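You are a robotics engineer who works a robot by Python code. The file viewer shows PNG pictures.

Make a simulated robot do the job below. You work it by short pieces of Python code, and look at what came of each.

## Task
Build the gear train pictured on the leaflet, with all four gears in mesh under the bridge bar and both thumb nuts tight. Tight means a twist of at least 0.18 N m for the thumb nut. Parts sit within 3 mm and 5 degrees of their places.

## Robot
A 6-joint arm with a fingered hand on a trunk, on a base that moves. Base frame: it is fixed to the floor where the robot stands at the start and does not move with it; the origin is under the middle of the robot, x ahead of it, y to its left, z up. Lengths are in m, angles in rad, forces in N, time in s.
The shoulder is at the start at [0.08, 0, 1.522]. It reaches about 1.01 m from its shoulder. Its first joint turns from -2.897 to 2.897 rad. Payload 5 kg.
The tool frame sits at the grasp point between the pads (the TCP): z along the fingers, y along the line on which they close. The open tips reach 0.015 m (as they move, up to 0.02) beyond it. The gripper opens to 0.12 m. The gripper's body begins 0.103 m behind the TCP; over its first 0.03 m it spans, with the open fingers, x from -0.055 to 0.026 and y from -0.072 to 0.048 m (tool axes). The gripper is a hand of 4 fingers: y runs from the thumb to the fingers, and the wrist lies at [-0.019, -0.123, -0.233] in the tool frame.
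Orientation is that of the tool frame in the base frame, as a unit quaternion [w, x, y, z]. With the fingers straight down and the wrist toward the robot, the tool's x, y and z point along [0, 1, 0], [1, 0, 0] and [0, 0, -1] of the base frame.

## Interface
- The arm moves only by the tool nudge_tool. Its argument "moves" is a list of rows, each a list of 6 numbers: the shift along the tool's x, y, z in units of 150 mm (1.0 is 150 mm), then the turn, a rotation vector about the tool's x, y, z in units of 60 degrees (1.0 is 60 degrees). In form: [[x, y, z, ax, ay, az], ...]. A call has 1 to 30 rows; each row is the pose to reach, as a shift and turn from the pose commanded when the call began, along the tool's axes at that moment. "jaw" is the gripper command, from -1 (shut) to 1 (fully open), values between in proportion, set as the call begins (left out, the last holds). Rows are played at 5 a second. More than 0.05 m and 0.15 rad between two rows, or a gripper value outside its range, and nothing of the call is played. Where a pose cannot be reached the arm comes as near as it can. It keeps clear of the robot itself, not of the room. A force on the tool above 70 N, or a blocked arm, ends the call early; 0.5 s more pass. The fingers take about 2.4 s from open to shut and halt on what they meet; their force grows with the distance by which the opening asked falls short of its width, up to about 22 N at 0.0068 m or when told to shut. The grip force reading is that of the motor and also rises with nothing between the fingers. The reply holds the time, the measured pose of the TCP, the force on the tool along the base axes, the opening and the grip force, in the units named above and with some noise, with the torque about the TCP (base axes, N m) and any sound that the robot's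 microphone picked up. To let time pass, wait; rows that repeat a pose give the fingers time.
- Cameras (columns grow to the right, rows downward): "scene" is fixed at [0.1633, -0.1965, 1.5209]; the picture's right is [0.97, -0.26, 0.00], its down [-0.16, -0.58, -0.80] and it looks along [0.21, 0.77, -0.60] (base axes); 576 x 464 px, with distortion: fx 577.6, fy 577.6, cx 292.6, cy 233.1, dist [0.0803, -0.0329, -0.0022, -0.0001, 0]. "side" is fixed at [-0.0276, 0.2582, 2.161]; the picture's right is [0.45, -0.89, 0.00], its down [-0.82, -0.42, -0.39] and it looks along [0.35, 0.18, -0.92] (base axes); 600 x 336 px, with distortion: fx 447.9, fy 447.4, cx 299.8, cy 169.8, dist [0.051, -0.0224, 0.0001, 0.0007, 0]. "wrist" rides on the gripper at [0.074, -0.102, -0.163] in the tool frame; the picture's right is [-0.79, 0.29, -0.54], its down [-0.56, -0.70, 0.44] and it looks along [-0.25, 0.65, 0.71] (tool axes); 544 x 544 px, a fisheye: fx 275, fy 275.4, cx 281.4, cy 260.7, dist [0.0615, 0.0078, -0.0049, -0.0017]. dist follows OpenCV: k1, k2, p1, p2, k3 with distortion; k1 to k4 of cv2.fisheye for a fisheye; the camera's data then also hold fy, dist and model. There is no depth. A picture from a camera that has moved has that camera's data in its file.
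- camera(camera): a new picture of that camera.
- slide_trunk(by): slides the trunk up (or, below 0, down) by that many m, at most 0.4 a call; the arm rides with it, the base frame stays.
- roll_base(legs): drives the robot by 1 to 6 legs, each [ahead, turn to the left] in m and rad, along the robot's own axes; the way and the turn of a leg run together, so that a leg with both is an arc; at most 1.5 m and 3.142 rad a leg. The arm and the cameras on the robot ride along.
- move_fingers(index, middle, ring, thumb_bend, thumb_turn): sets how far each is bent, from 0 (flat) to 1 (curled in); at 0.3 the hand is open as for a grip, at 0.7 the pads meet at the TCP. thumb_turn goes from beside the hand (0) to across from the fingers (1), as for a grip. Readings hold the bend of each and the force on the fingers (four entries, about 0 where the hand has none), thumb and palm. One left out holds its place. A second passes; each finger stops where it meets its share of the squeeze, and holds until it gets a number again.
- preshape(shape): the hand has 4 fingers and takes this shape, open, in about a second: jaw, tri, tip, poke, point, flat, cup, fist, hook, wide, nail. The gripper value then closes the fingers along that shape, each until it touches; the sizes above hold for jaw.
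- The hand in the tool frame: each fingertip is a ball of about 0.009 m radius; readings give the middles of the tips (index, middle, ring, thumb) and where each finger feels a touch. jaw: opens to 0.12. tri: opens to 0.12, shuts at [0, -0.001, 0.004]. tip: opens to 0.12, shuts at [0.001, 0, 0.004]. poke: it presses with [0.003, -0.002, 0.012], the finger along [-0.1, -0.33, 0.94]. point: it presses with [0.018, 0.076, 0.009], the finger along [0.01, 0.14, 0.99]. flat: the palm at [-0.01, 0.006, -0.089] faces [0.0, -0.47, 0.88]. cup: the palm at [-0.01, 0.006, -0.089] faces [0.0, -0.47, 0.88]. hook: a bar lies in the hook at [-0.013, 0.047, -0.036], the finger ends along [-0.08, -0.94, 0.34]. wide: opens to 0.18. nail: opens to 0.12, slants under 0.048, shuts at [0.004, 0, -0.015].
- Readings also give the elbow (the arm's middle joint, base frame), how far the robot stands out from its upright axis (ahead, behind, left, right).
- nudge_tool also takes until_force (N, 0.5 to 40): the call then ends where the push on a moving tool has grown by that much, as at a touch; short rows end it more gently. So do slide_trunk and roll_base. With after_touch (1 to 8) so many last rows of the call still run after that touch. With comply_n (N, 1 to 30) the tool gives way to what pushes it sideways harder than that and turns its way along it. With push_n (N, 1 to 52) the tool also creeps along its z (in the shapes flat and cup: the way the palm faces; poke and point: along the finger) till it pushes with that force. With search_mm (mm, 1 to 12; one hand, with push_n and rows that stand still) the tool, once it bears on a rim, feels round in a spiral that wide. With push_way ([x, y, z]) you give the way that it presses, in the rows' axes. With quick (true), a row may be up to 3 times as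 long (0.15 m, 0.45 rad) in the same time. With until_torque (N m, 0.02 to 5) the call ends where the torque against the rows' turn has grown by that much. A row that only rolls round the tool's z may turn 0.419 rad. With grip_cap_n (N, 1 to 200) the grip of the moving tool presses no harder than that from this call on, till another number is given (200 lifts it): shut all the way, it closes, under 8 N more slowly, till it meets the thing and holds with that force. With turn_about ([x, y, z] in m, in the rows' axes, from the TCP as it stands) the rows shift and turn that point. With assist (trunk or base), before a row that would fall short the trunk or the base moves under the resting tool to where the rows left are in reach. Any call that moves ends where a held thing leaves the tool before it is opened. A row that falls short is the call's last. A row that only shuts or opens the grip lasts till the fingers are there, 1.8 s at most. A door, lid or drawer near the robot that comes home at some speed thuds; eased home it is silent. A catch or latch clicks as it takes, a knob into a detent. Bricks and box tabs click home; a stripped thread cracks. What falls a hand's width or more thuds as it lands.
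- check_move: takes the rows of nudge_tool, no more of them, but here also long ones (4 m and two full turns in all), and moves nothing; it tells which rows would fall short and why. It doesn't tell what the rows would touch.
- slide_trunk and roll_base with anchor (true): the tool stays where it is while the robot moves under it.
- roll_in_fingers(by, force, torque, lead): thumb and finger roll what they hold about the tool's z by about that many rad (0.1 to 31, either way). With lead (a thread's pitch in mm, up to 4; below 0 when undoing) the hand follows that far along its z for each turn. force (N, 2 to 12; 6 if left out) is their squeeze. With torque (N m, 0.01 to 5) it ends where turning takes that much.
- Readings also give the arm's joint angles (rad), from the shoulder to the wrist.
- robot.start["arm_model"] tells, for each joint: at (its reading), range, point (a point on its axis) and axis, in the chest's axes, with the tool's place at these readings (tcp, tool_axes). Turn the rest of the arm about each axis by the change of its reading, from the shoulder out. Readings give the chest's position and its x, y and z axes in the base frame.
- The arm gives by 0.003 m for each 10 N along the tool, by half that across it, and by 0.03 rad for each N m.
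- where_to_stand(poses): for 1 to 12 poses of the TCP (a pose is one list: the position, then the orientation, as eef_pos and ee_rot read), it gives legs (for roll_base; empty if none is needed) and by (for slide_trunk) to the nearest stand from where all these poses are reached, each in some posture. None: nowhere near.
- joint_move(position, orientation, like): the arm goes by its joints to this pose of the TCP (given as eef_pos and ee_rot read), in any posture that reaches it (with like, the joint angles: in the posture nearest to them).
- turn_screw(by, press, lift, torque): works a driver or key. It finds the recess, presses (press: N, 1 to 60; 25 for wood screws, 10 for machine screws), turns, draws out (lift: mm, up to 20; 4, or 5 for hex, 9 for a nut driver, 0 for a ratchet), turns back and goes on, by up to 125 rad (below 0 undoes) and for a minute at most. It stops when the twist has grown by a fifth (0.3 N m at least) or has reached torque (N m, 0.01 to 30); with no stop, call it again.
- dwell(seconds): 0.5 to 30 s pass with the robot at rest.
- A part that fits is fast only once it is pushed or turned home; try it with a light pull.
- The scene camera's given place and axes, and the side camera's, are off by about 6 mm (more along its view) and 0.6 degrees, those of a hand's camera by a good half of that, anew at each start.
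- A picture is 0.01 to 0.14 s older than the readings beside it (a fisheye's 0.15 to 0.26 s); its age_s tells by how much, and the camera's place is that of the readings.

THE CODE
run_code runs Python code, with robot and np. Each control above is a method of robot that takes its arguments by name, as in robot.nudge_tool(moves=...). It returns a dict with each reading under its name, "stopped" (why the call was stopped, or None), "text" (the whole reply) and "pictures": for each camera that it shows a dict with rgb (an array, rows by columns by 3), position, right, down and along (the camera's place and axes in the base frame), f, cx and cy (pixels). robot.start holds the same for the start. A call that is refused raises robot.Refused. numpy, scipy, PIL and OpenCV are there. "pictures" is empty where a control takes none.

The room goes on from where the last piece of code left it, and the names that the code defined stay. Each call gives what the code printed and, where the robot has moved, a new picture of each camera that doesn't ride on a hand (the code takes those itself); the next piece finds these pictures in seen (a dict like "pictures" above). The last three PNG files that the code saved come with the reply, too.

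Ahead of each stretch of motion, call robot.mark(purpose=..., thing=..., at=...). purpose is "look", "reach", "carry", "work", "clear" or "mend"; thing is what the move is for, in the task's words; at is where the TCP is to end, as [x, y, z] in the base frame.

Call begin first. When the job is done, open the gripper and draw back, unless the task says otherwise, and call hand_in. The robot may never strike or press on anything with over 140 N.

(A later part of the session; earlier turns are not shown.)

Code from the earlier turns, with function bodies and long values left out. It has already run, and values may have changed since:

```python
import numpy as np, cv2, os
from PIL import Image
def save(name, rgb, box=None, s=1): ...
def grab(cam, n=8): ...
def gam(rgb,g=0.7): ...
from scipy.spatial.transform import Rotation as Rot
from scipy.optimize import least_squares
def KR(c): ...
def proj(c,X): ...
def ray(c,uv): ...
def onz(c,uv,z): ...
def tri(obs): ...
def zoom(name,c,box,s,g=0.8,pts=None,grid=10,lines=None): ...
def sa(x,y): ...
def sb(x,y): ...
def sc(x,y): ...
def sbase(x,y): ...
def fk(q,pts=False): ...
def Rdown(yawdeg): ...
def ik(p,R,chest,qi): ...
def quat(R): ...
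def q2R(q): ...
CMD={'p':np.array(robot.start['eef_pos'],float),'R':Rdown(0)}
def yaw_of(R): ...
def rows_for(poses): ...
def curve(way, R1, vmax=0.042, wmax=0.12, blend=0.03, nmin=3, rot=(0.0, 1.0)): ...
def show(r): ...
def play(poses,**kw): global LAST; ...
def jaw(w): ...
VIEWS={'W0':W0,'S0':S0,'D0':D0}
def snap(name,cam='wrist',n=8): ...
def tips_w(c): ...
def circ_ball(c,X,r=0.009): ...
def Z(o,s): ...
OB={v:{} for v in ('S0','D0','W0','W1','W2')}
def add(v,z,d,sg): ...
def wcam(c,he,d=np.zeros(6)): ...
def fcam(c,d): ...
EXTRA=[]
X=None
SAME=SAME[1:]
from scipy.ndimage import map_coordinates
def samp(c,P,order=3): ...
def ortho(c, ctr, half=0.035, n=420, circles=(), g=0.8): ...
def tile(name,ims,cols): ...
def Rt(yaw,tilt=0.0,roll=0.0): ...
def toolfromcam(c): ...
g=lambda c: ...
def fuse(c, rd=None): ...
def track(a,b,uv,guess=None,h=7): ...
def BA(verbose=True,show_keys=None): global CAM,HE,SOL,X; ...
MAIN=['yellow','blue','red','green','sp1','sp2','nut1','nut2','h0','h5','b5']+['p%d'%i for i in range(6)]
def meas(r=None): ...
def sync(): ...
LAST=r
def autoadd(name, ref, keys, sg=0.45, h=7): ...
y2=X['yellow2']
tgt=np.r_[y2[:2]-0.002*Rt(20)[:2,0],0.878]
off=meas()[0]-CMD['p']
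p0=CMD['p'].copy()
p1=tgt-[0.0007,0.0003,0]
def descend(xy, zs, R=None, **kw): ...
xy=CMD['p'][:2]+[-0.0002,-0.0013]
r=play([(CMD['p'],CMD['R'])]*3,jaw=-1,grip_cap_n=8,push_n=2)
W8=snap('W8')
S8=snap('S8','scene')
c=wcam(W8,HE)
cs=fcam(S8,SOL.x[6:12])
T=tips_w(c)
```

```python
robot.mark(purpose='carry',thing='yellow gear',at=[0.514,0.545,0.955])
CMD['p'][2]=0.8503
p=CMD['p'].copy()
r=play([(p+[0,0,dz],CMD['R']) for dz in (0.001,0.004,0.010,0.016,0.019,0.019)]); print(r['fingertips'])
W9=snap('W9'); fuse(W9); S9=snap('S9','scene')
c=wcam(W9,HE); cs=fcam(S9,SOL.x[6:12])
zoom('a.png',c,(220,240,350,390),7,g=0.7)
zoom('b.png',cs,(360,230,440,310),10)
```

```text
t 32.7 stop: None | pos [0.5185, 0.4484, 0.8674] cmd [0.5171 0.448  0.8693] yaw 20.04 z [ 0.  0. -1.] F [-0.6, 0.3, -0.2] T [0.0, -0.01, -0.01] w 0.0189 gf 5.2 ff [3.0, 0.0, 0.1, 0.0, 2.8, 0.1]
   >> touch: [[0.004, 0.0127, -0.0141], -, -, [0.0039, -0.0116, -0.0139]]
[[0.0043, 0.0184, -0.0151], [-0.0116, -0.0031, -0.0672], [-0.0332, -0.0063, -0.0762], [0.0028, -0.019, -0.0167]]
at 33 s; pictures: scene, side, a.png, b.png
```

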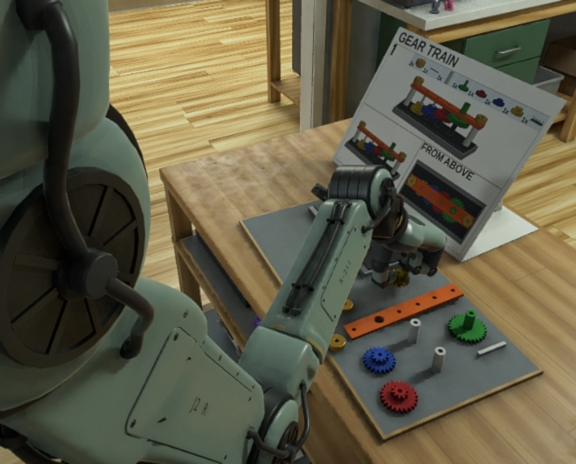

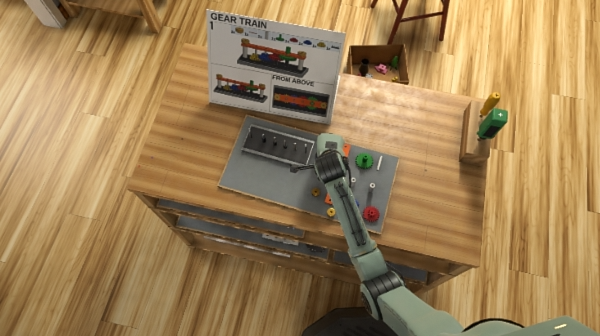

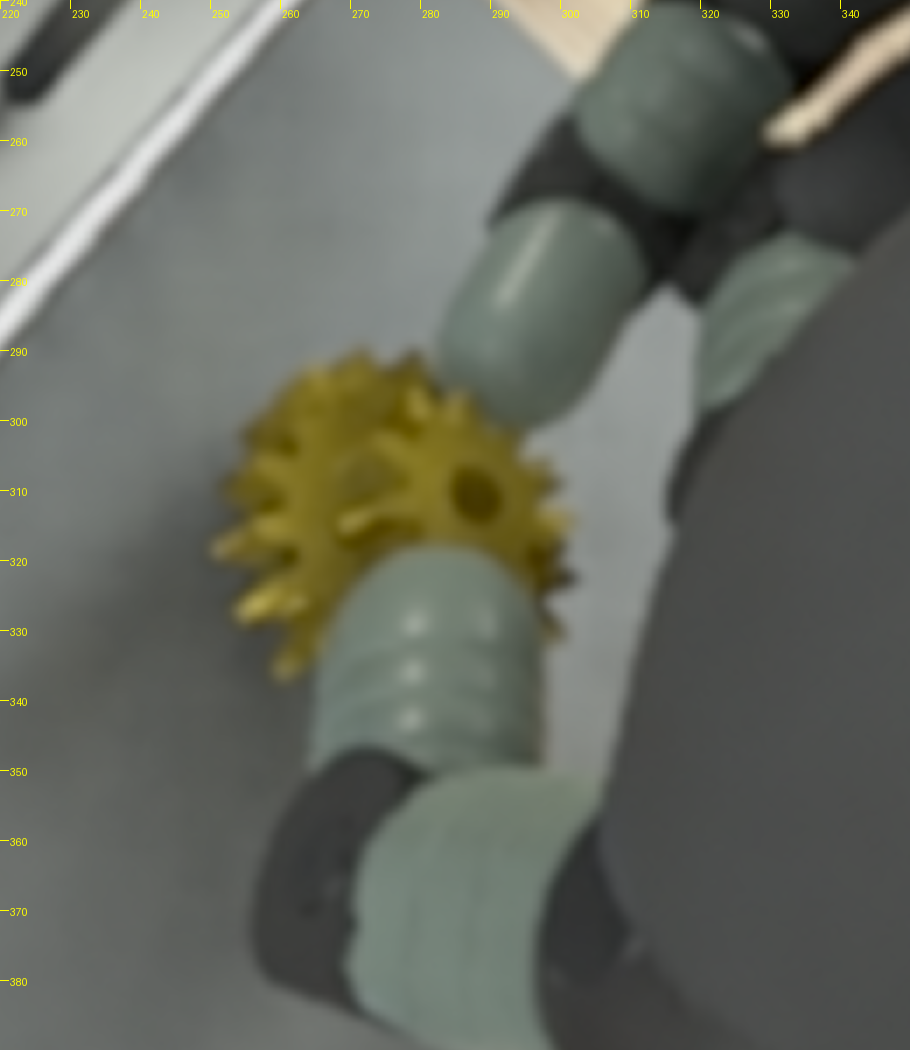

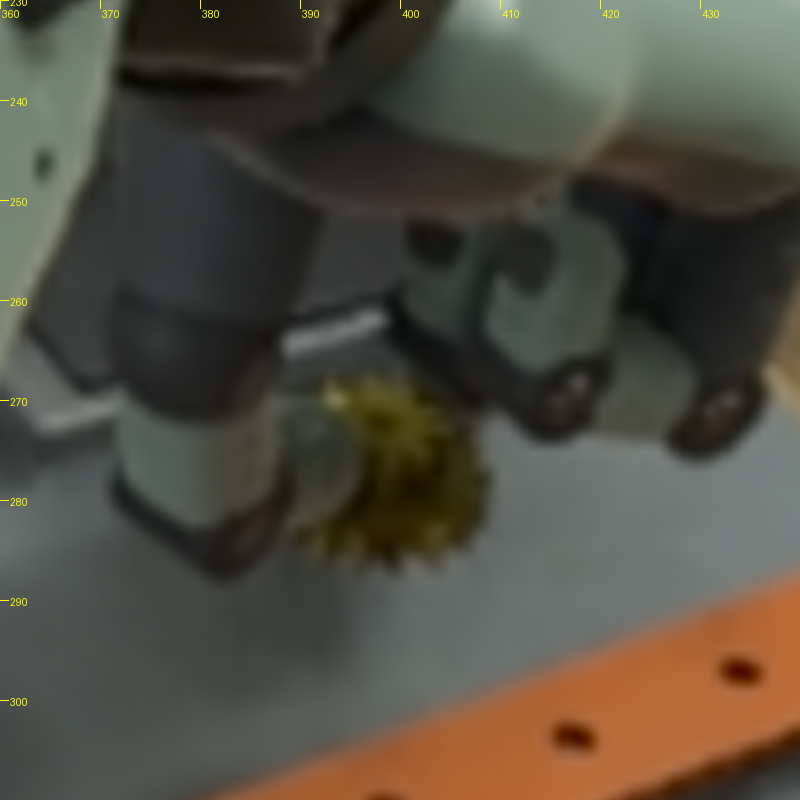

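```python
def totool(c,P): return (np.atleast_2d(P)-c['tcp'])@c['R']
def onplane_tool(cam,c,uv,axis,val):
    d=ray(cam,uv)[0]@c['R']; o=(cam['position']-c['tcp'])@c['R']; return o+d*(val-o[axis])/d[axis]
zs=Z((360,230),10)
for n,uv in dict(ringPIP=zs(715,420),ringDIP=zs(560,400),ringDIPlow=zs(550,440),ringPIPlow=zs(700,460),ringnail=zs(525,255)).items(): print(n,np.round(onplane_tool(cs,c,uv,0,-0.035),4))
for n,uv in dict(midlow=zs(470,400),midnail=zs(432,240)).items(): print(n,np.round(onplane_tool(cs,c,uv,0,-0.014),4))
for n,uv in dict(thDIP=zs(205,540),thlow=zs(220,578)).items(): print(n,np.round(onplane_tool(cs,c,uv,0,0.002),4))
za=Z((220,240),7)
print('hole',np.round(onplane_tool(c,c,za(476,494),2,-0.0142),4))
c8=wcam(W8,HE); print('hole before',np.round(onplane_tool(c8,c8,za(481,491),2,-0.0154),4))
print(tri([(c,za(476,494)),(cs,zs(378,408))]), totool(c,tri([(c,za(476,494)),(cs,zs(378,408))])[0]))
```

```text
ringPIP [-0.035   0.035  -0.0262]
ringDIP [-0.035  -0.0043 -0.0503]
ringDIPlow [-0.035  -0.005  -0.0423]
ringPIPlow [-0.035   0.0331 -0.0185]
ringnail [-0.035  -0.0182 -0.0866]
midlow [-0.014  -0.0003 -0.0333]
midnail [-0.014  -0.0152 -0.0739]
thDIP [ 0.002  -0.0401 -0.0118]
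thlow [ 0.002  -0.0355 -0.0009]
hole [ 0.0031  0.001  -0.0142]
hole before [ 0.0033  0.0008 -0.0154]
(array([0.5158288 , 0.45235006, 0.88590771]), [array([ 0.54, -0.63]), array([-0.25,  0.23])]) [[ 0.00466983 -0.00086434 -0.01795696]]
at 33 s; pictures: none, as the robot has not moved
```

```python
def go(way,R,hold=1,vmax=0.035,blend=0.03,rot=(0.0,1.0),**kw):
    poses=curve(way,R,vmax=vmax,blend=blend,rot=rot); poses+= [poses[-1]]*hold
    r=play(poses,**kw)
    if r['stopped'] and 'measured one' in r['stopped']: CMD['p'],CMD['R']=meas()
    return r
R1=Rt(50); inh=np.array([0.0035,0.0008,0])
t=X['p4']-R1@inh; 
CMD['p'][2]=0.8674
r=go([(0.5165,0.452,0.940),(t[0]-0.0008,t[1],0.940),(t[0]-0.0008,t[1],0.921)],R1,hold=2,vmax=0.022,blend=0.03,rot=(0.15,0.9)); print(r['fingertips'],t)
W10=snap('W10',n=10); fuse(W10); S10=snap('S10','scene',n=10)
c=wcam(W10,HE); cs=fcam(S10,SOL.x[6:12])
PK=['p%d'%i for i in range(6)]
zoom('a.png',c,(180,210,360,400),6,g=0.7,pts=proj(c,np.array([X[k] for k in PK+['b4','b5']])))
zoom('b.png',cs,(330,180,430,280),10,pts=proj(cs,np.array([X[k] for k in PK+['b4','b5']])))
zoom('w.png',c,(0,0,544,544),2,grid=50,pts=proj(c,np.array(list(X.values()))))
```

```text
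t 35.2 stop: None | pos [0.5156, 0.5465, 0.9223] cmd [0.5148 0.5458 0.921 ] yaw 50.01 z [-0.0056  0.0021 -1.    ] F [-0.4, -0.2, -0.1] T [-0.02, 0.03, -0.02] w 0.0168 gf 7.7 ff [6.7, 0.0, 0.1, 0.0, 6.5, 0.0]
   >> mean force: [0.1, 0.39, 0.18]
   >> touch: [[0.0024, 0.0102, -0.0096], -, -, [0.0031, -0.0113, -0.0118]]
[[0.0047, 0.018, -0.0135], [-0.0116, -0.0017, -0.069], [-0.0322, -0.0052, -0.0774], [0.0028, -0.0181, -0.0166]] [0.51557097 0.54580907 0.90925862]
at 35 s; pictures: scene, side, a.png, b.png, w.png
```

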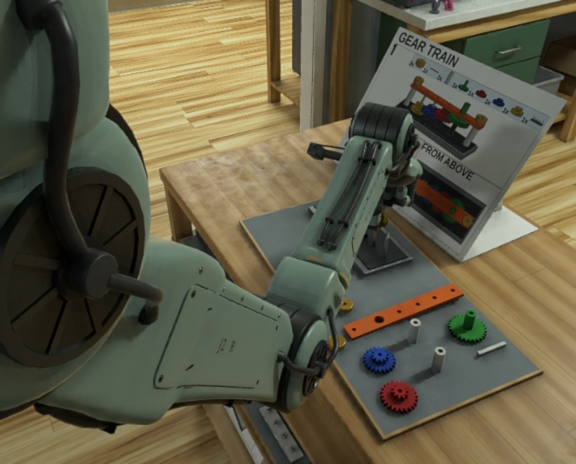

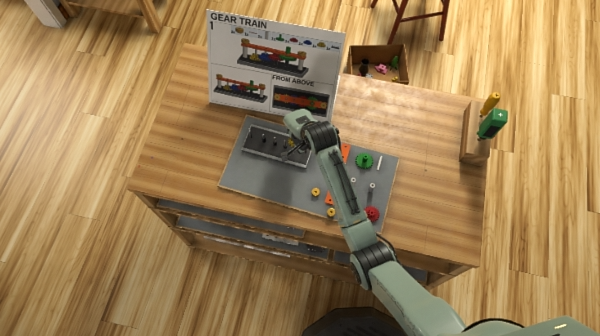

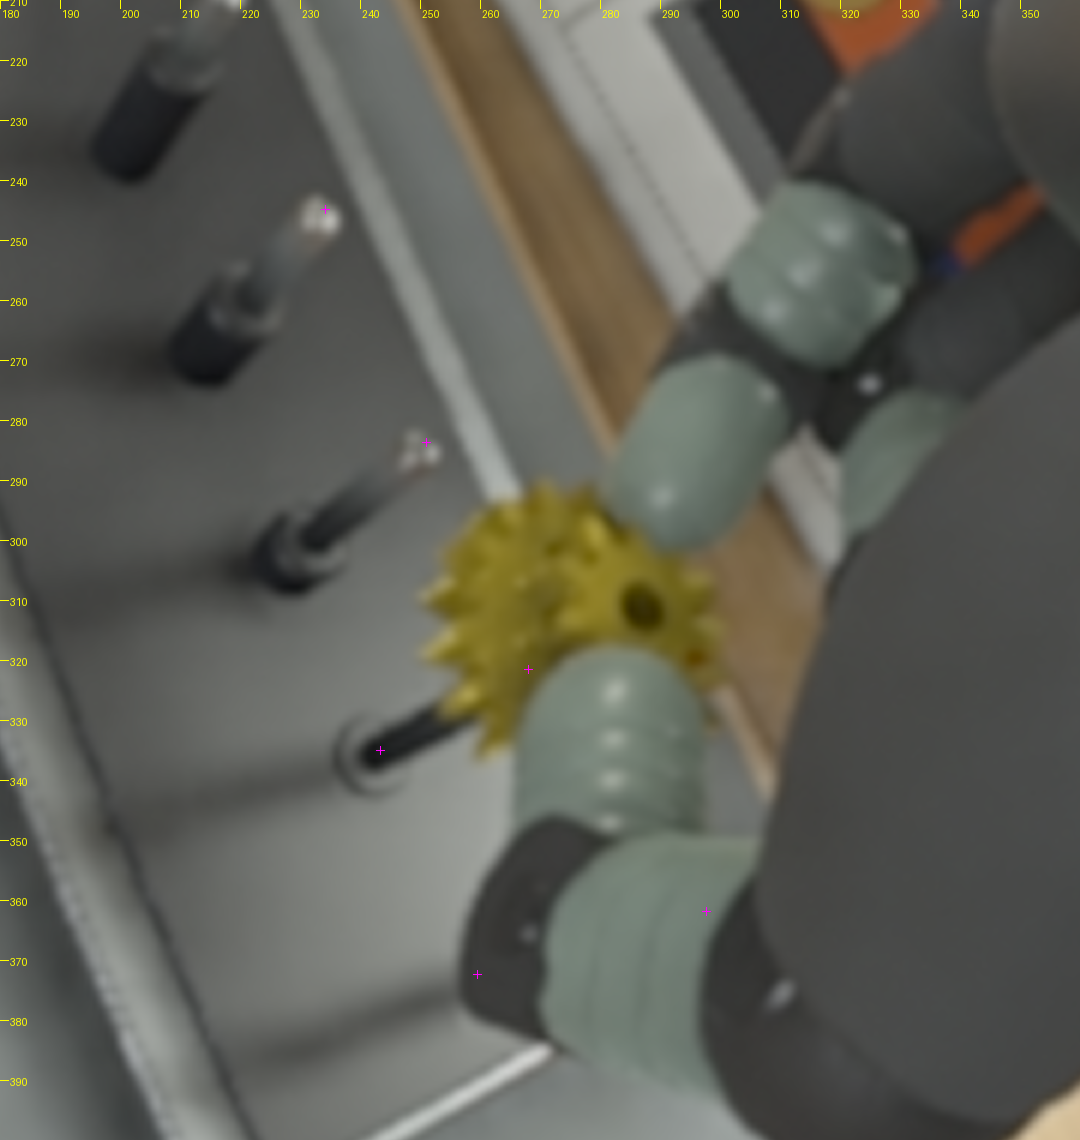

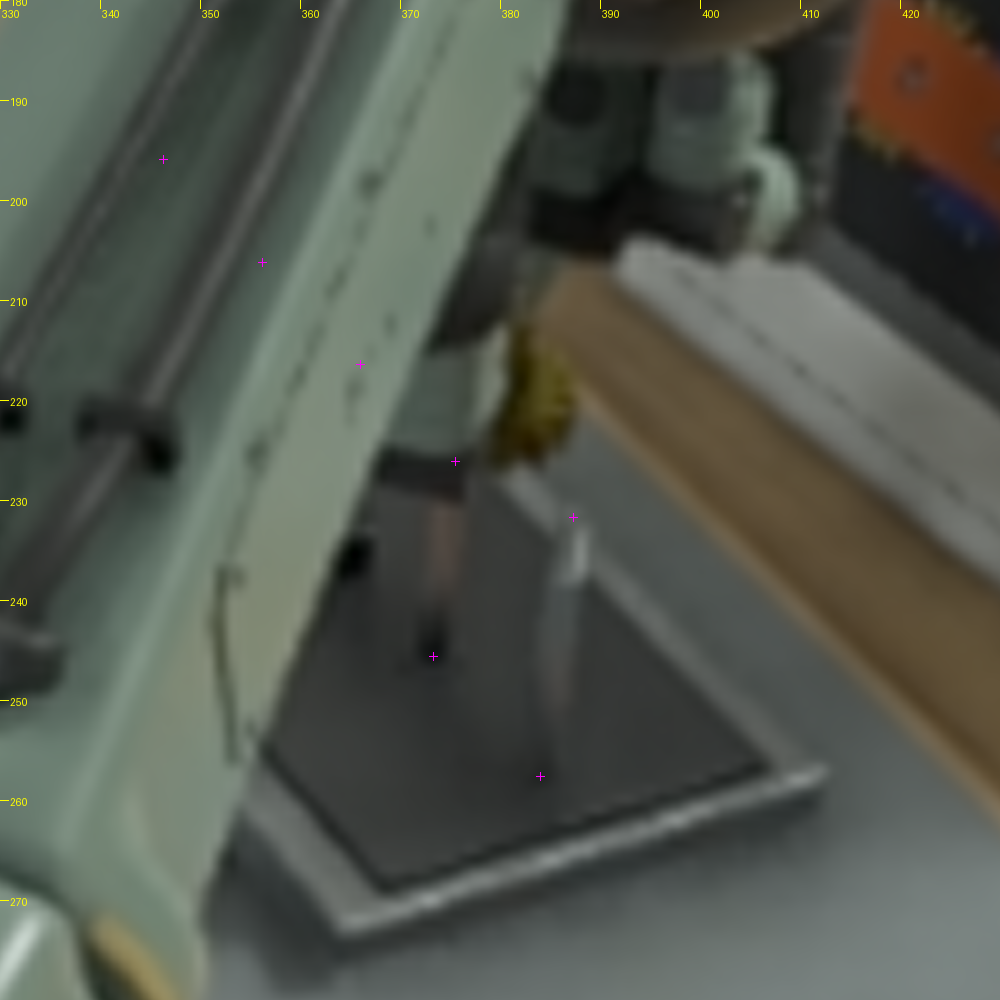

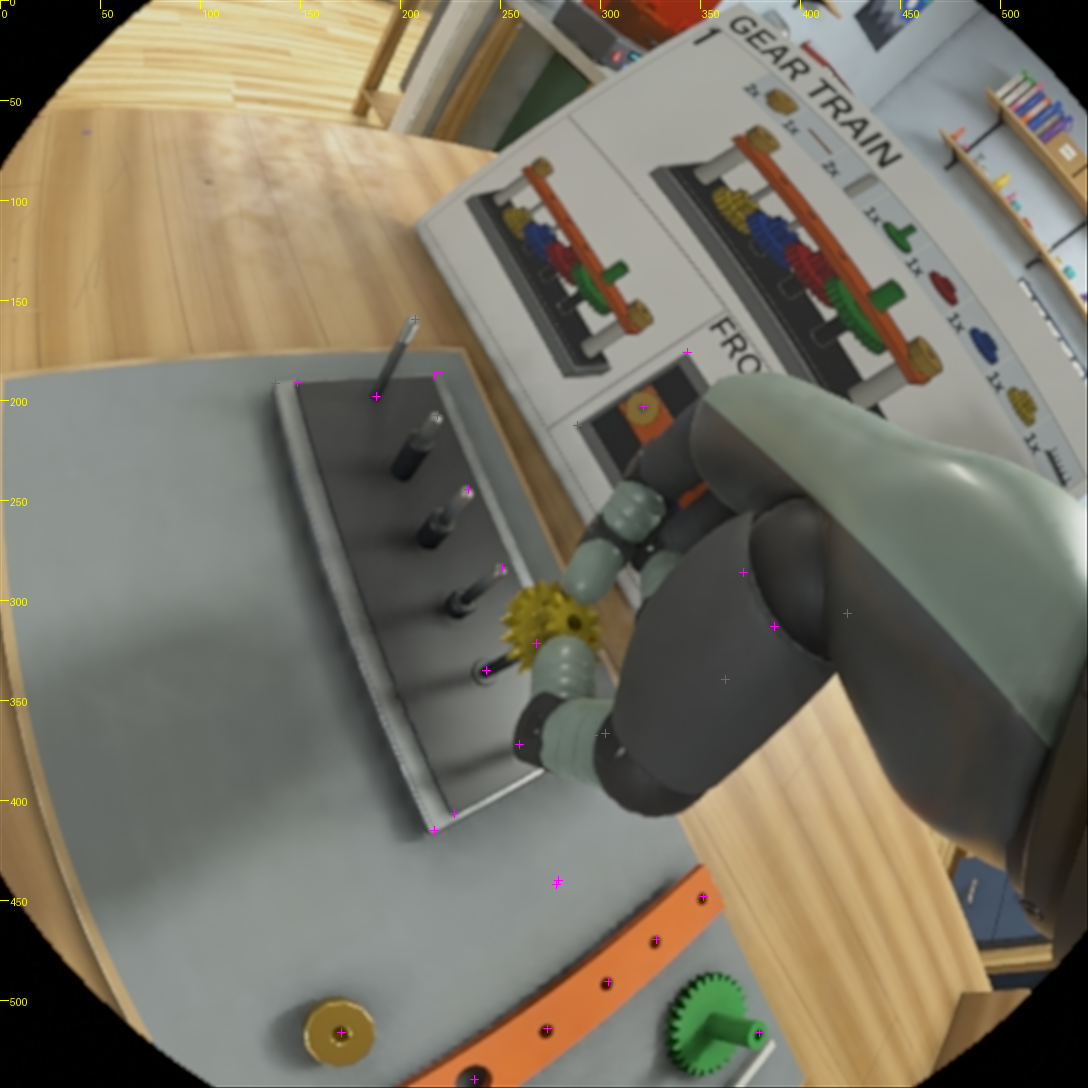

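```python
autoadd('W10','W4',['iA','iB','iD','nut1','h2','LL','TL','BL'])
autoadd('W10','W1',['h3','h4'])
zoom('a.png',c,(130,145,270,350),6,g=0.7,pts=np.array([OB['W10'][k][0] for k in OB['W10']]))
zoom('b.png',c,(240,275,315,350),14,g=0.7)
zoom('c.png',c,(200,400,400,544),6,g=0.7,pts=np.array([OB['W10'][k][0] for k in OB['W10']]))
```

```text
W10 {'iA': [-0.8, -0.1], 'iB': [-0.7, 0.4], 'iD': [-0.1, 0.9], 'nut1': [-1.0, 0.9], 'h2': [-0.7, 1.1], 'LL': [-0.6, 0.6], 'TL': [-0.5, 0.0], 'BL': [-0.9, 0.5]}
W10 {'iA': [-0.8, -0.1], 'iB': [-0.7, 0.4], 'iD': [-0.1, 0.9], 'nut1': [-1.0, 0.9], 'h2': [-0.7, 1.1], 'LL': [-0.6, 0.6], 'TL': [-0.5, 0.0], 'BL': [-0.9, 0.5], 'h3': [-1.2, 1.5], 'h4': [-1.0, 1.4]}
at 35 s; pictures: a.png, b.png, c.png
```

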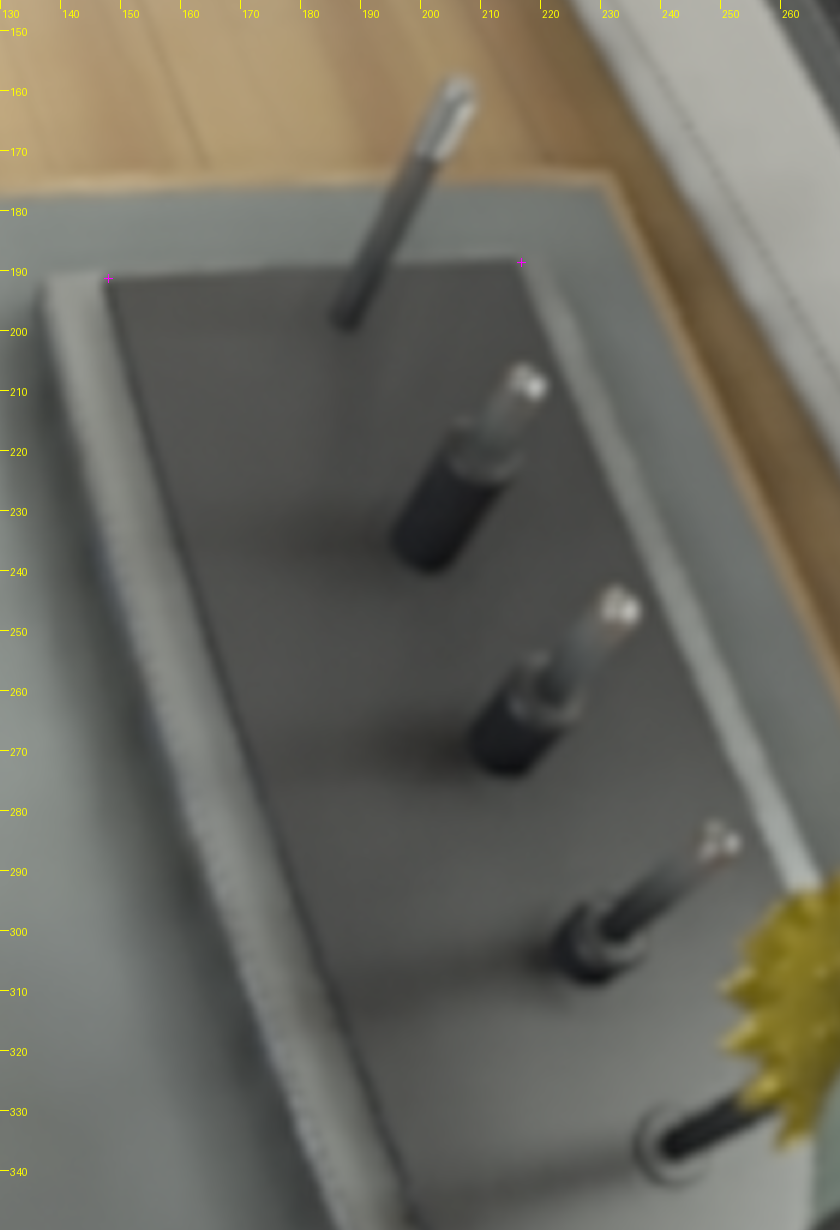

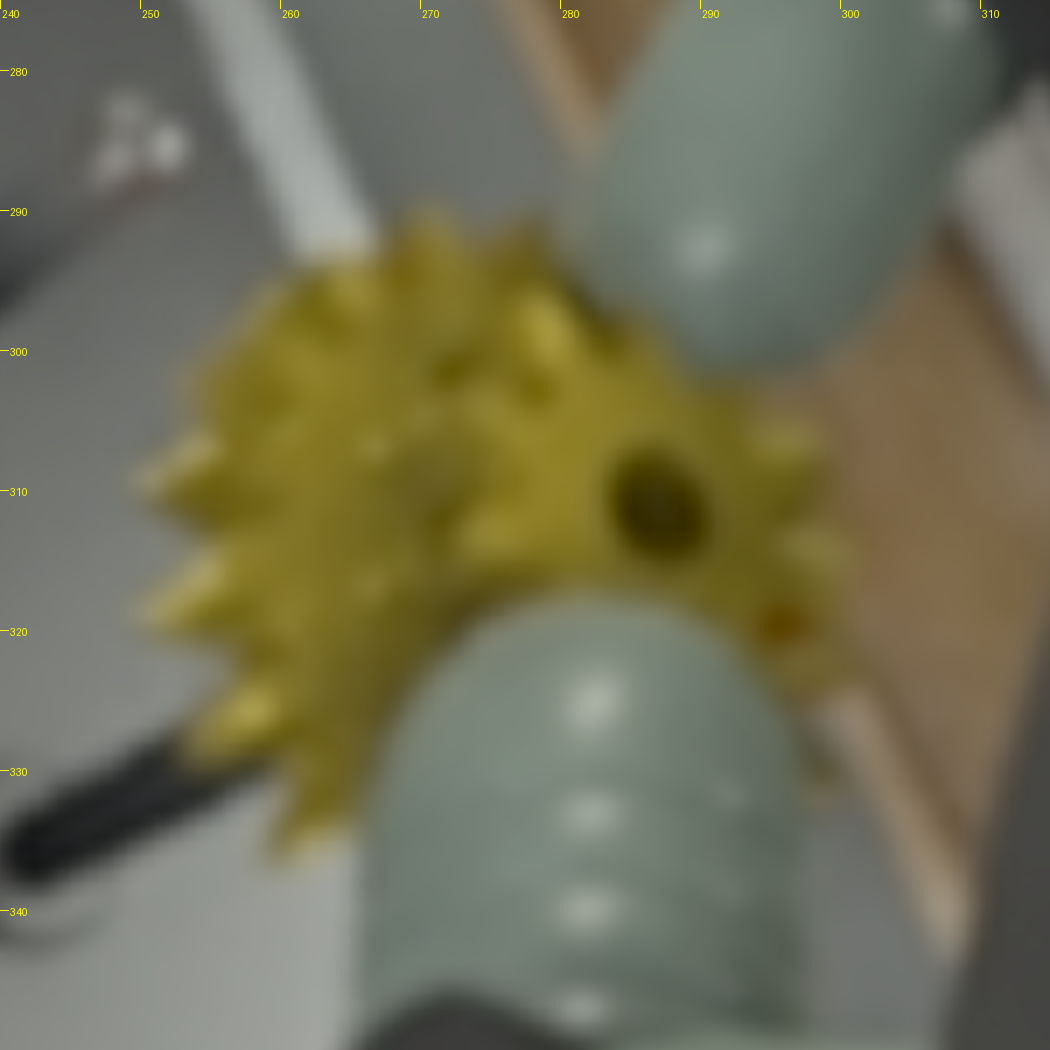

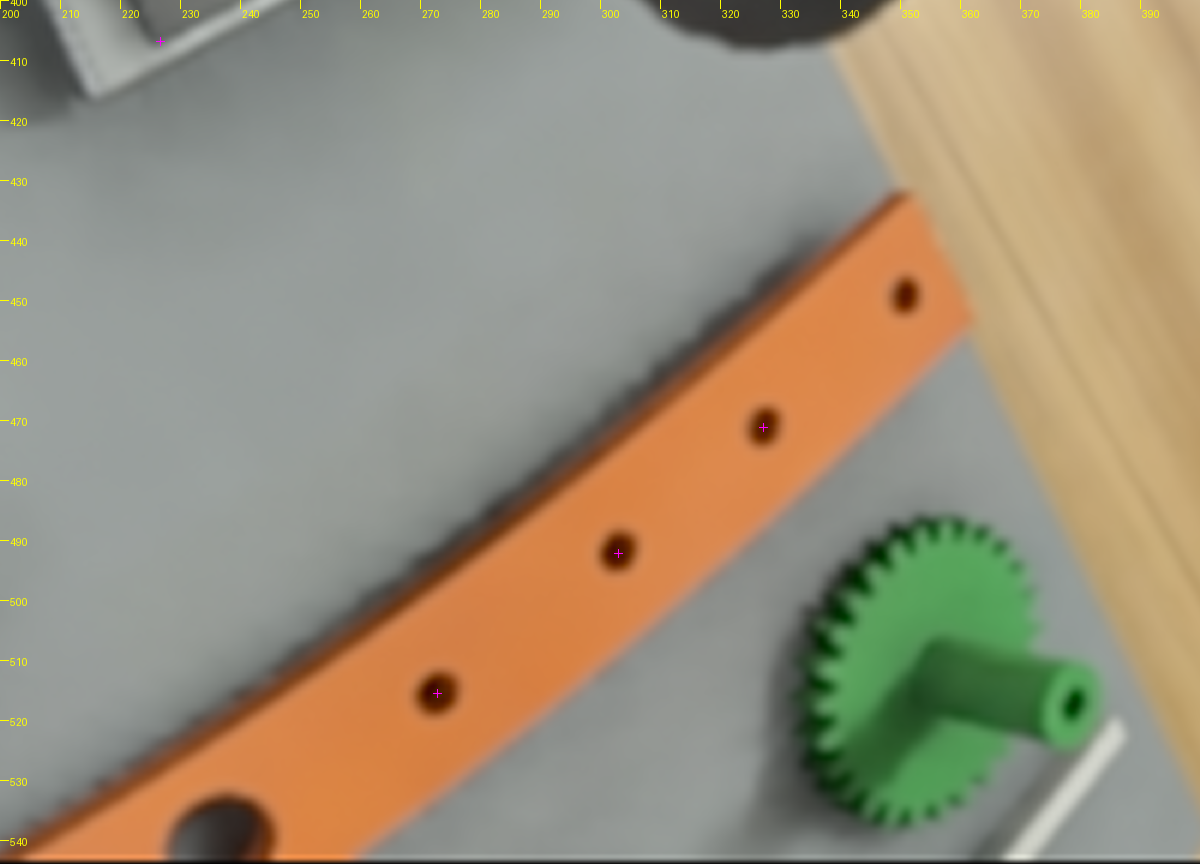

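```python
add('W10',Z((130,145),6),dict(p0=(459,92),p1=(527,381),p2=(620,605),p3=(719,841),b0=(346,319),b4=(672,1145)),0.45)
add('W10',Z((200,400),6),dict(h5=(905,295),green=(1073,704)),0.4)
OB['W7'].pop('p4')
BA(False,MAIN+['yellow2'])
from scipy.ndimage import gaussian_filter
def prof(x,y,N,ro,ph,dep=0.0042):
    r=np.hypot(x,y); th=np.arctan2(y,x)-ph; a=np.abs((th*N/(2*np.pi)+0.5)%1-0.5)*2*np.pi/N*r   # arc distance from tooth middle
    m=0.002; half=0.00045+(ro-r)*0.42
    return np.maximum(np.minimum(ro-r,(half-a)*0.92),ro-dep-r)
def render(c,box,pos,Rg,layers,ss=2,eps=0.00012):
    x0,y0,x1,y1=box; key=(id(c),box,ss)
    if render.key!=key:
        u,v=np.meshgrid(x0+(np.arange((x1-x0)*ss)+.5)/ss-.5,y0+(np.arange((y1-y0)*ss)+.5)/ss-.5); render.d=ray(c,np.c_[u.ravel(),v.ravel()]); render.sh=u.shape; render.key=key; render.c=c
    d=render.d@Rg; o=(c['position']-pos)@Rg; out=[]
    sig=lambda s:0.5*(1+np.tanh(s/(2*eps)))
    for (z0,z1,N,ro,ph) in layers:   # z up, origin at the top centre
        S=None
        for i,z in enumerate(np.linspace(z1,z0,9)):
            t=(z-o[2])/d[:,2]; x=o[0]+t*d[:,0]; y=o[1]+t*d[:,1]
            s=prof(x,y,N,ro,ph) if N else ro-np.hypot(x,y)
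            if i==0: top=sig(s); rr=np.hypot(x,y)
            S=s if S is None else np.maximum(S,s)
        out.append((top,sig(S),rr))
    return out
render.key=None
def down(a,ss=2,sg=0.85):
    a=gaussian_filter(a.reshape(render.sh),sg*ss,mode='nearest'); return a.reshape(a.shape[0]//ss,ss,a.shape[1]//ss,ss).mean((1,3))
def chroma(rgb,col):
    R,G,B=rgb[...,0],rgb[...,1],rgb[...,2]
    return {'y':((R+G)/2-B),'b':B-(R+G)/2,'r':R-(G+B)/2,'g':G-(R+B)/2}[col]
def fit_gear(c,box,col,pos,layers,free,mask=None,Rg0=np.eye(3),prior={},rh=0.0029,showname=None,sgp=0.85):
    # labels: hole, top and side of each layer, background; colours solved linearly, with smooth shading
    x0,y0,x1,y1=box; I=c['rgb'][y0:y1,x0:x1]; H,W=I.shape[:2]; M=np.ones((H,W),bool) if mask is None else mask
    yy,xx=np.mgrid[-1:1:H*1j,-1:1:W*1j]
    base=dict(x=0,y=0,z=0,tx=0,ty=0,ph0=0,ph1=0,r0=0,r1=0,zm=0); sc=dict(x=1e-3,y=1e-3,z=1e-3,tx=.03,ty=.03,ph0=.05,ph1=.05,r0=1e-3,r1=1e-3,zm=1e-3)
    def unpack(v):
        P=dict(base); P.update({k:v[i]*sc[k] for i,k in enumerate(free)})
        L=[(z0+(P['zm'] if i==0 else 0),z1+(P['zm'] if i==1 else 0),N,ro+P['r%d'%i],ph+P['ph%d'%i]) for i,(z0,z1,N,ro,ph) in enumerate(layers)]
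        return pos+[P['x'],P['y'],P['z']],Rot.from_rotvec([P['tx'],P['ty'],0]).as_matrix()@Rg0,L,P
    def model(v):
        p,Rg,L,P=unpack(v); o=render(c,box,p,Rg,L); rest=1; lab=[]
        for i,(top,sil,rr) in enumerate(o):
            if i==0:
                hole=0.5*(1+np.tanh((rh-rr)/0.00024)); lab+=[hole,top-hole]
            else: lab.append(rest*top)
            lab.append(rest*np.maximum(sil-top,0)); rest=rest*(1-sil)
        lab.append(rest); lab=[down(a,2,sgp) for a in lab]
        B=[lab[0]]+[a*b for a in lab[1:] for b in (1,xx,yy)]+[lab[-1]*b for b in (xx*xx,xx*yy,yy*yy)]
        A=np.stack([b[M] for b in B],1); k=np.linalg.solve(A.T@A+1e-3*np.eye(A.shape[1]),A.T@I[M])
        return np.stack(B,-1)@k
    def f(v):
        E=(model(v)-I)[M]; lum=E.mean(1,keepdims=True); E=np.c_[(E-lum),0.35*lum]/4
        return np.r_[E.ravel(),[v[free.index(k)]*sc[k]/s*3 for k,s in prior.items()]]
    return f,unpack,model,I,M
def solve_gear(c,box,col,pos,layers,free,scan=True,**kw):
    f,unpack,model,I,M=fit_gear(c,box,col,pos,layers,free,**kw); v=np.zeros(len(free))
    if scan:
        for k in ('ph1','ph0'):
            if k in free:
                i=free.index(k); N=layers[int(k[2])][2]; cand=np.linspace(-np.pi/N,np.pi/N,8,endpoint=False)/0.05
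                cost=[]
                for a in cand: v[i]=a; cost.append((f(v)**2).sum())
                v[i]=cand[int(np.argmin(cost))]
    s=least_squares(f,v,loss='soft_l1',diff_step=None,jac=lambda v:np.stack([(f(v+0.03*e)-f(v-0.03*e))/0.06 for e in np.eye(len(v))],1),max_nfev=12,ftol=1e-4)
    p,Rg,L,P=unpack(s.x); im=np.hstack([I,model(s.x)*M[...,None]]); im=cv2.resize(np.clip(gam(im,0.75),0,255).astype(np.uint8),None,fx=6,fy=6,interpolation=cv2.INTER_CUBIC)
    return dict(p=p,R=Rg,L=L,cost=s.cost,im=im,P=P)
def gbox(c,pos,rad,h=0.017,m=3):
    t=np.linspace(0,2*np.pi,24); Q=np.vstack([pos+np.c_[rad*np.cos(t),rad*np.sin(t),0*t-z] for z in (0.009,h)]+[pos+np.c_[0.012*np.cos(t),0.012*np.sin(t),0*t]]); uv=proj(c,Q)
    return (int(uv[:,0].min()-m),int(uv[:,1].min()-m),min(int(uv[:,0].max()+m+1),c['rgb'].shape[1]),min(int(uv[:,1].max()+m+1),c['rgb'].shape[0]))
c7=CAM['W7']; box=gbox(c7,X['yellow2'],0.02); res={}
for Np,Nw in ((9,16),(9,17),(9,18),(10,17)):
    o=solve_gear(c7,box,'y',X['yellow2'],[(-0.009,0,Np,Np*0.001+0.002,0),(-0.017,-0.009,Nw,0.0195,0)],['x','y','ph0','ph1','r0','r1','zm']); res[Np,Nw]=o
    print(Np,Nw,round(o['cost']),np.round(o['p'],4),np.round(o['L'],4).tolist())
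tile('a.png',[o['im'] for o in res.values()],2)
```

```text
cost 60.34724862562962 538 he [-2.2  3.5  2.7  0.4 -1.3 -0.1] sd [0.6 0.7 0.7 1.3 1.5 1.8]
S [-4.9  1.1 -3.3  9.7 -3.2  0.4] D [-1.2 -1.9  2.8  2.  -2.6 -0. ]
W0 [-0.  -0.1 -0.  -0.2  0.1 -0.3]
W1 [-0.1 -0.2  0.4 -0.4  0.9  0.9]
W2 [ 0.3  0.6 -1.9 -0.   0.6 -0.4]
W4 [ 0.1 -0.  -0.1  0.6 -0.4 -0.1]
W7 [-0.4 -0.   0.  -0.  -0.   0.2]
W10 [ 0.3  0.1  0.1 -0.2 -0.2  0.4]
b5 [0.5196 0.5124 0.8644] [0.7 0.6 0.8] {}
blue [0.4287 0.3098 0.8664] [0.8 0.8 0.5] {}
green [0.5831 0.3341 0.8867] [0.9 0.8 0.7] {}
h0 [0.4135 0.3745 0.8559] [0.7 0.7 0.7] {}
h5 [0.5951 0.4064 0.8651] [0.8 0.7 0.7] {}
nut1 [0.4153 0.425  0.8621] [0.7 0.6 0.7] {}
nut2 [0.3783 0.3543 0.8621] [0.8 0.8 0.7] {}
p0 [0.4883 0.6943 0.9214] [0.6 0.8 0.7] {}
p1 [0.4958 0.6505 0.909 ] [0.6 0.8 0.7] {}
p2 [0.5021 0.6139 0.9089] [0.6 0.7 0.7] {}
p3 [0.508  0.5794 0.9089] [0.6 0.7 0.7] {}
p4 [0.5135 0.5478 0.9089] [0.7 0.7 0.7] {}
p5 [0.5196 0.5124 0.9216] [0.7 0.6 0.7] {'W0': [1.2, -1.4]}
red [0.4307 0.244  0.8664] [0.9 0.9 0.5] {}
sp1 [0.4932 0.3359 0.8889] [0.8 0.7 0.6] {}
sp2 [0.5033 0.277  0.8889] [0.9 0.8 0.6] {}
yellow [0.5162 0.4494 0.8664] [0.7 0.6 0.5] {}
yellow2 [0.5175 0.4506 0.8664] [0.7 0.7 0.5] {}
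9 16 3696 [0.5173 0.4505 0.8664] [[-0.0052, 0.0, 9.0, 0.0114, -0.3677], [-0.017, -0.0052, 16.0, 0.0185, 0.0114]]
9 17 3915 [0.5173 0.4504 0.8664] [[-0.0067, 0.0, 9.0, 0.0115, -0.3771], [-0.017, -0.0067, 17.0, 0.0191, 0.0128]]
9 18 3166 [0.5175 0.4506 0.8664] [[-0.0087, 0.0, 9.0, 0.0118, -0.3572], [-0.017, -0.0087, 18.0, 0.02, -0.0234]]
10 17 3262 [0.5177 0.4505 0.8664] [[-0.0077, 0.0, 10.0, 0.0118, 0.0088], [-0.017, -0.0077, 17.0, 0.0192, 0.0104]]
at 35 s; pictures: a.png
```

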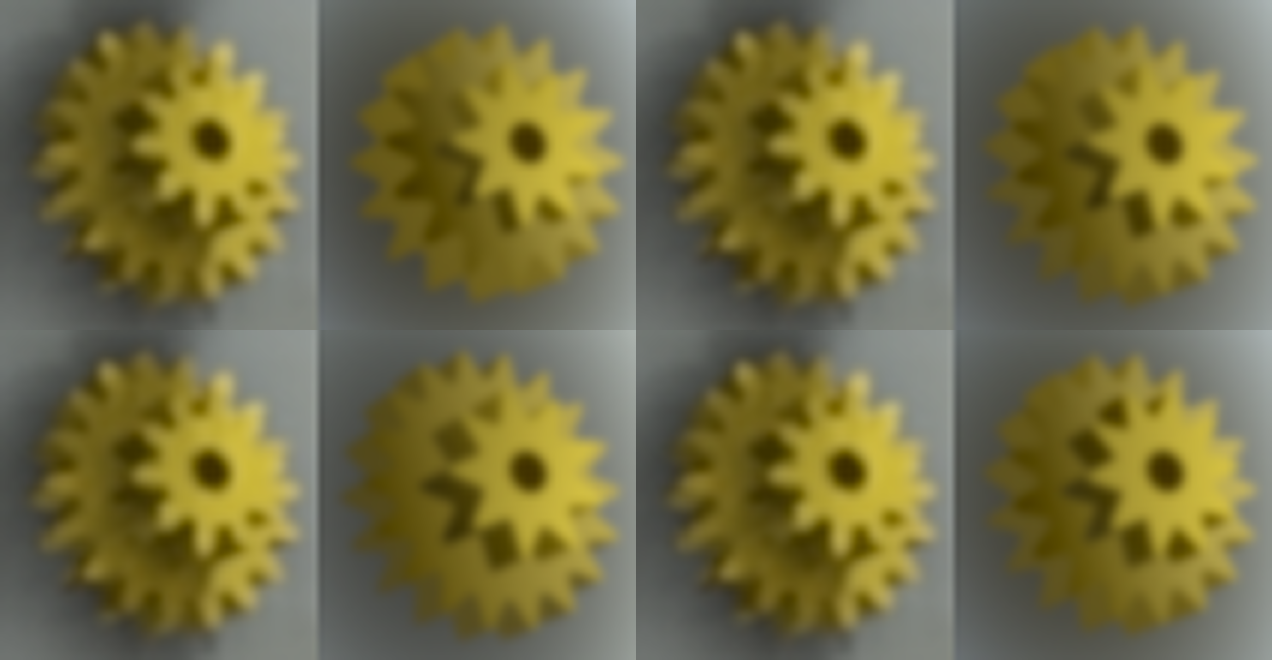

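```python
o7=solve_gear(c7,box,'y',X['yellow2'],[(-0.009,0,10,0.012,0),(-0.017,-0.009,18,0.02,0)],['x','y','ph0','ph1','r0','r1','zm'])
print(round(o7['cost']),np.round(o7['p'],4),np.round(o7['L'],4).tolist())
LY=[tuple(l) for l in o7['L']]
o7b=solve_gear(c7,box,'y',o7['p'],LY,['x','y','ph0','ph1','tx','ty'],scan=False); print(round(o7b['cost']),o7b['P'])
def fingermask(c,box,cap=0.0115):
    # pixels not covered by the thumb and index
    x0,y0,x1,y1=box; u,v=np.meshgrid(np.arange(x0,x1),np.arange(y0,y1)); I=c['rgb'][y0:y1,x0:x1]
    d=ray(c,np.c_[u.ravel(),v.ravel()]); M=np.ones(len(d),bool)
    for tip,dirn,rr in ((c['tips'][3],[0,-1,0.12],0.0113),(c['tips'][0],[0,1,-0.15],0.0098)):
        for s in np.linspace(0,0.03,8):
            P=c['tcp']+c['R']@(tip+np.array(dirn)*s)-c['position']; M&=np.linalg.norm(np.cross(d,P),axis=1)>rr
    return M.reshape(u.shape)
c=CAM['W10']; ims=[o7['im']]
for zt in (-0.0134,-0.012):
    ph=onplane_tool(c,c,Z((240,275),14)(659,506),2,zt); pw=c['tcp']+c['R']@ph
    box2=gbox(c,pw,0.02); M=fingermask(c,box2); M[:,int(292-box2[0]):]=False
    o=solve_gear(c,box2,'y',pw,LY,['x','y','ph0','ph1','tx','ty'],mask=M); 
    bot=o['p']+o['R']@[0,0,-0.017]
    print(zt,'cost',round(o['cost']),'top',np.round(totool(c,o['p']),4),'bot',np.round(totool(c,bot),4),'tilt',np.degrees([o['P']['tx'],o['P']['ty']]).round(1),'ph',np.degrees([o['L'][0][4],o['L'][1][4]]).round(1),'axle-bot',np.round(X['p4']-bot,4),'axle-top',np.round(X['p4']-o['p'],4))
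    ims.append(o['im'])
Image.fromarray(ims[0]).save('a.png'); Image.fromarray(ims[1]).save('b.png')
```

```text
2340 [0.5178 0.4506 0.8664] [[-0.0094, 0.0, 10.0, 0.0119, 0.0103], [-0.017, -0.0094, 18.0, 0.0201, -0.0176]]
2310 {'x': np.float64(-7.166537043990798e-05), 'y': np.float64(5.2970296477846453e-05), 'z': 0, 'tx': np.float64(-0.007530082729551436), 'ty': np.float64(-0.011949654162845946), 'ph0': np.float64(0.001287652066457445), 'ph1': np.float64(-0.0017182101165625551), 'r0': 0, 'r1': 0, 'zm': 0}
-0.0134 cost 1420 top [[ 0.0024  0.0008 -0.0134]] bot [[0.002  0.0005 0.0036]] tilt [-1.4 -0.1] ph [ 0.6 -8.2] axle-bot [-0.0009 -0.     -0.0095] axle-top [-0.0008 -0.0004 -0.0265]
-0.012 cost 1362 top [[ 0.0018  0.0017 -0.012 ]] bot [[0.0017 0.0013 0.005 ]] tilt [-1.2  0.8] ph [ 0.8 -7.9] axle-bot [-0.0016 -0.0004 -0.0081] axle-top [-0.0019 -0.0007 -0.0251]
at 35 s; pictures: a.png, b.png
```

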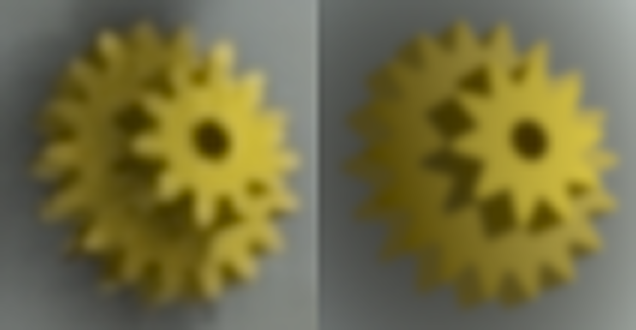

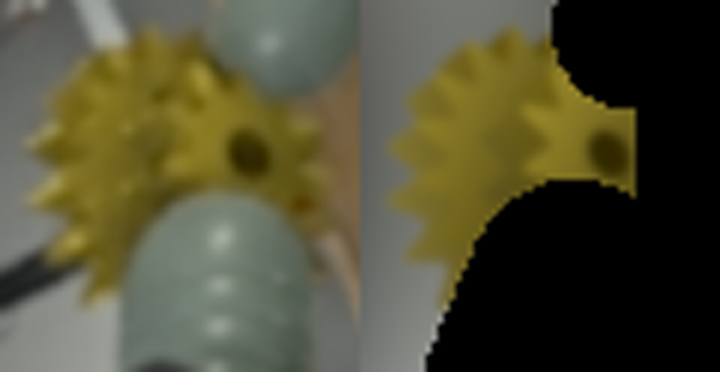

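```python
robot.mark(purpose='carry',thing='yellow gear',at=[0.5145,0.5464,0.870])
want=np.array([0.5145,0.5464])
xy=CMD['p'][:2]+(want-meas()[0][:2])
r=descend(xy,(0.919,0.9165,0.915,0.915)); print(meas()[0][:2]-want, r['fingertips'])
```

```text
t 36.1 stop: None | pos [0.5134, 0.546, 0.9154] cmd [0.5137 0.5457 0.915 ] yaw 50.01 z [-0.0056  0.0021 -1.    ] F [0.5, 0.5, 0.3] T [-0.03, 0.01, 0.01] w 0.0168 gf 7.9 ff [6.7, 0.1, 0.1, 0.1, 6.5, 0.1]
   >> touch: [[0.0017, 0.0115, -0.0103], -, -, [0.0028, -0.0111, -0.0128]]
[-0.0011 -0.0004] [[0.0047, 0.018, -0.0135], [-0.0116, -0.0017, -0.069], [-0.0322, -0.0052, -0.0774], [0.0028, -0.0181, -0.0166]]
at 36 s; pictures: scene, side
```

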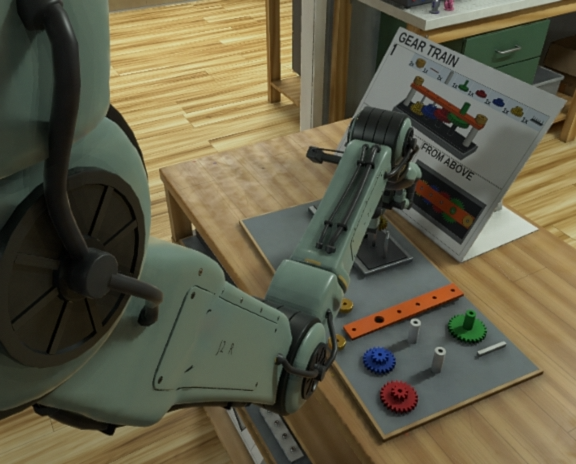

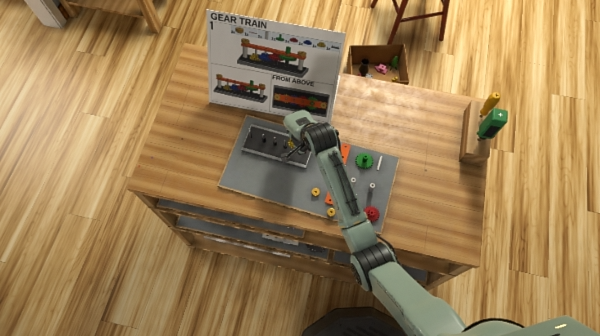

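```python
def locate(name,ref,keys=None,n=6,quiet=False):
    c=snap(name,n=n); fuse(c); OB.pop(name,None)
    import io,contextlib
    with contextlib.redirect_stdout(io.StringIO()): autoadd(name,ref,keys or [k for k in OB[ref] if k in X])
    ob=OB.pop(name); ks=list(ob); P=np.array([X[k] for k in ks]); UV=np.array([ob[k][0]-(OB[ref][k][0]-proj(CAM[ref],X[k])[0]) for k in ks])
    f=lambda d:np.r_[((proj(wcam(c,HE,d),P)-UV)/0.25).ravel(),d[:3]/0.0015,d[3:]/0.0015]
    s=least_squares(f,np.zeros(6),loss='cauchy',x_scale=0.001); o=wcam(c,HE,s.x); o['ob']=ob
    if not quiet: print(name,'reading',LAST['eef_pos'],'seen',np.round(o['tcp'],4),'d',np.round(s.x*1000,1),'res',np.round(np.median(np.abs(s.fun[:-6]))*0.25,2),len(ks))
    return o
c11=locate('W11','W10'); print(CAM['W10']['tcp'])
def held_gear(c,zt,LY,col,rad,uvh,cut=None,free=('x','y','ph0','ph1','tx','ty')):
    pw=c['tcp']+c['R']@onplane_tool(c,c,uvh,2,zt); box2=gbox(c,pw,rad); M=fingermask(c,box2)
    if cut: M[:,int(cut-box2[0]):]=False
    o=solve_gear(c,box2,col,pw,LY,list(free),mask=M); o['bot']=o['p']+o['R']@[0,0,-0.017]
    print('cost',round(o['cost']),'top',np.round(totool(c,o['p'])[0],4),'bot',np.round(totool(c,o['bot'])[0],4),'tilt',np.degrees([o['P']['tx'],o['P']['ty']]).round(1),'ph',np.degrees([o['L'][0][4],o['L'][1][4]]).round(1))
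    return o
o=held_gear(c11,-0.013,LY,'y',0.02,Z((240,275),14)(659,506),292); print('axle-bot',np.round(X['p4']-o['bot'],4))
zoom('a.png',c11,(200,230,330,370),8,g=0.7,pts=proj(c11,np.array([X[k] for k in PK+['b4']]+[o['bot']])))
```

```text
W11 reading [0.5134, 0.546, 0.9154] seen [0.5143 0.5451 0.9176] d [ 1.  -0.6  1.7  0.6  0.2 -0.1] res 0.06 18
[0.51560633 0.54615923 0.92201913]
cost 1345 top [ 0.0022  0.0011 -0.013 ] bot [0.0019 0.0008 0.004 ] tilt [-1.3  0.1] ph [-0.  -8.1]
axle-bot [ 0.0001  0.0009 -0.0047]
at 36 s; pictures: a.png
```

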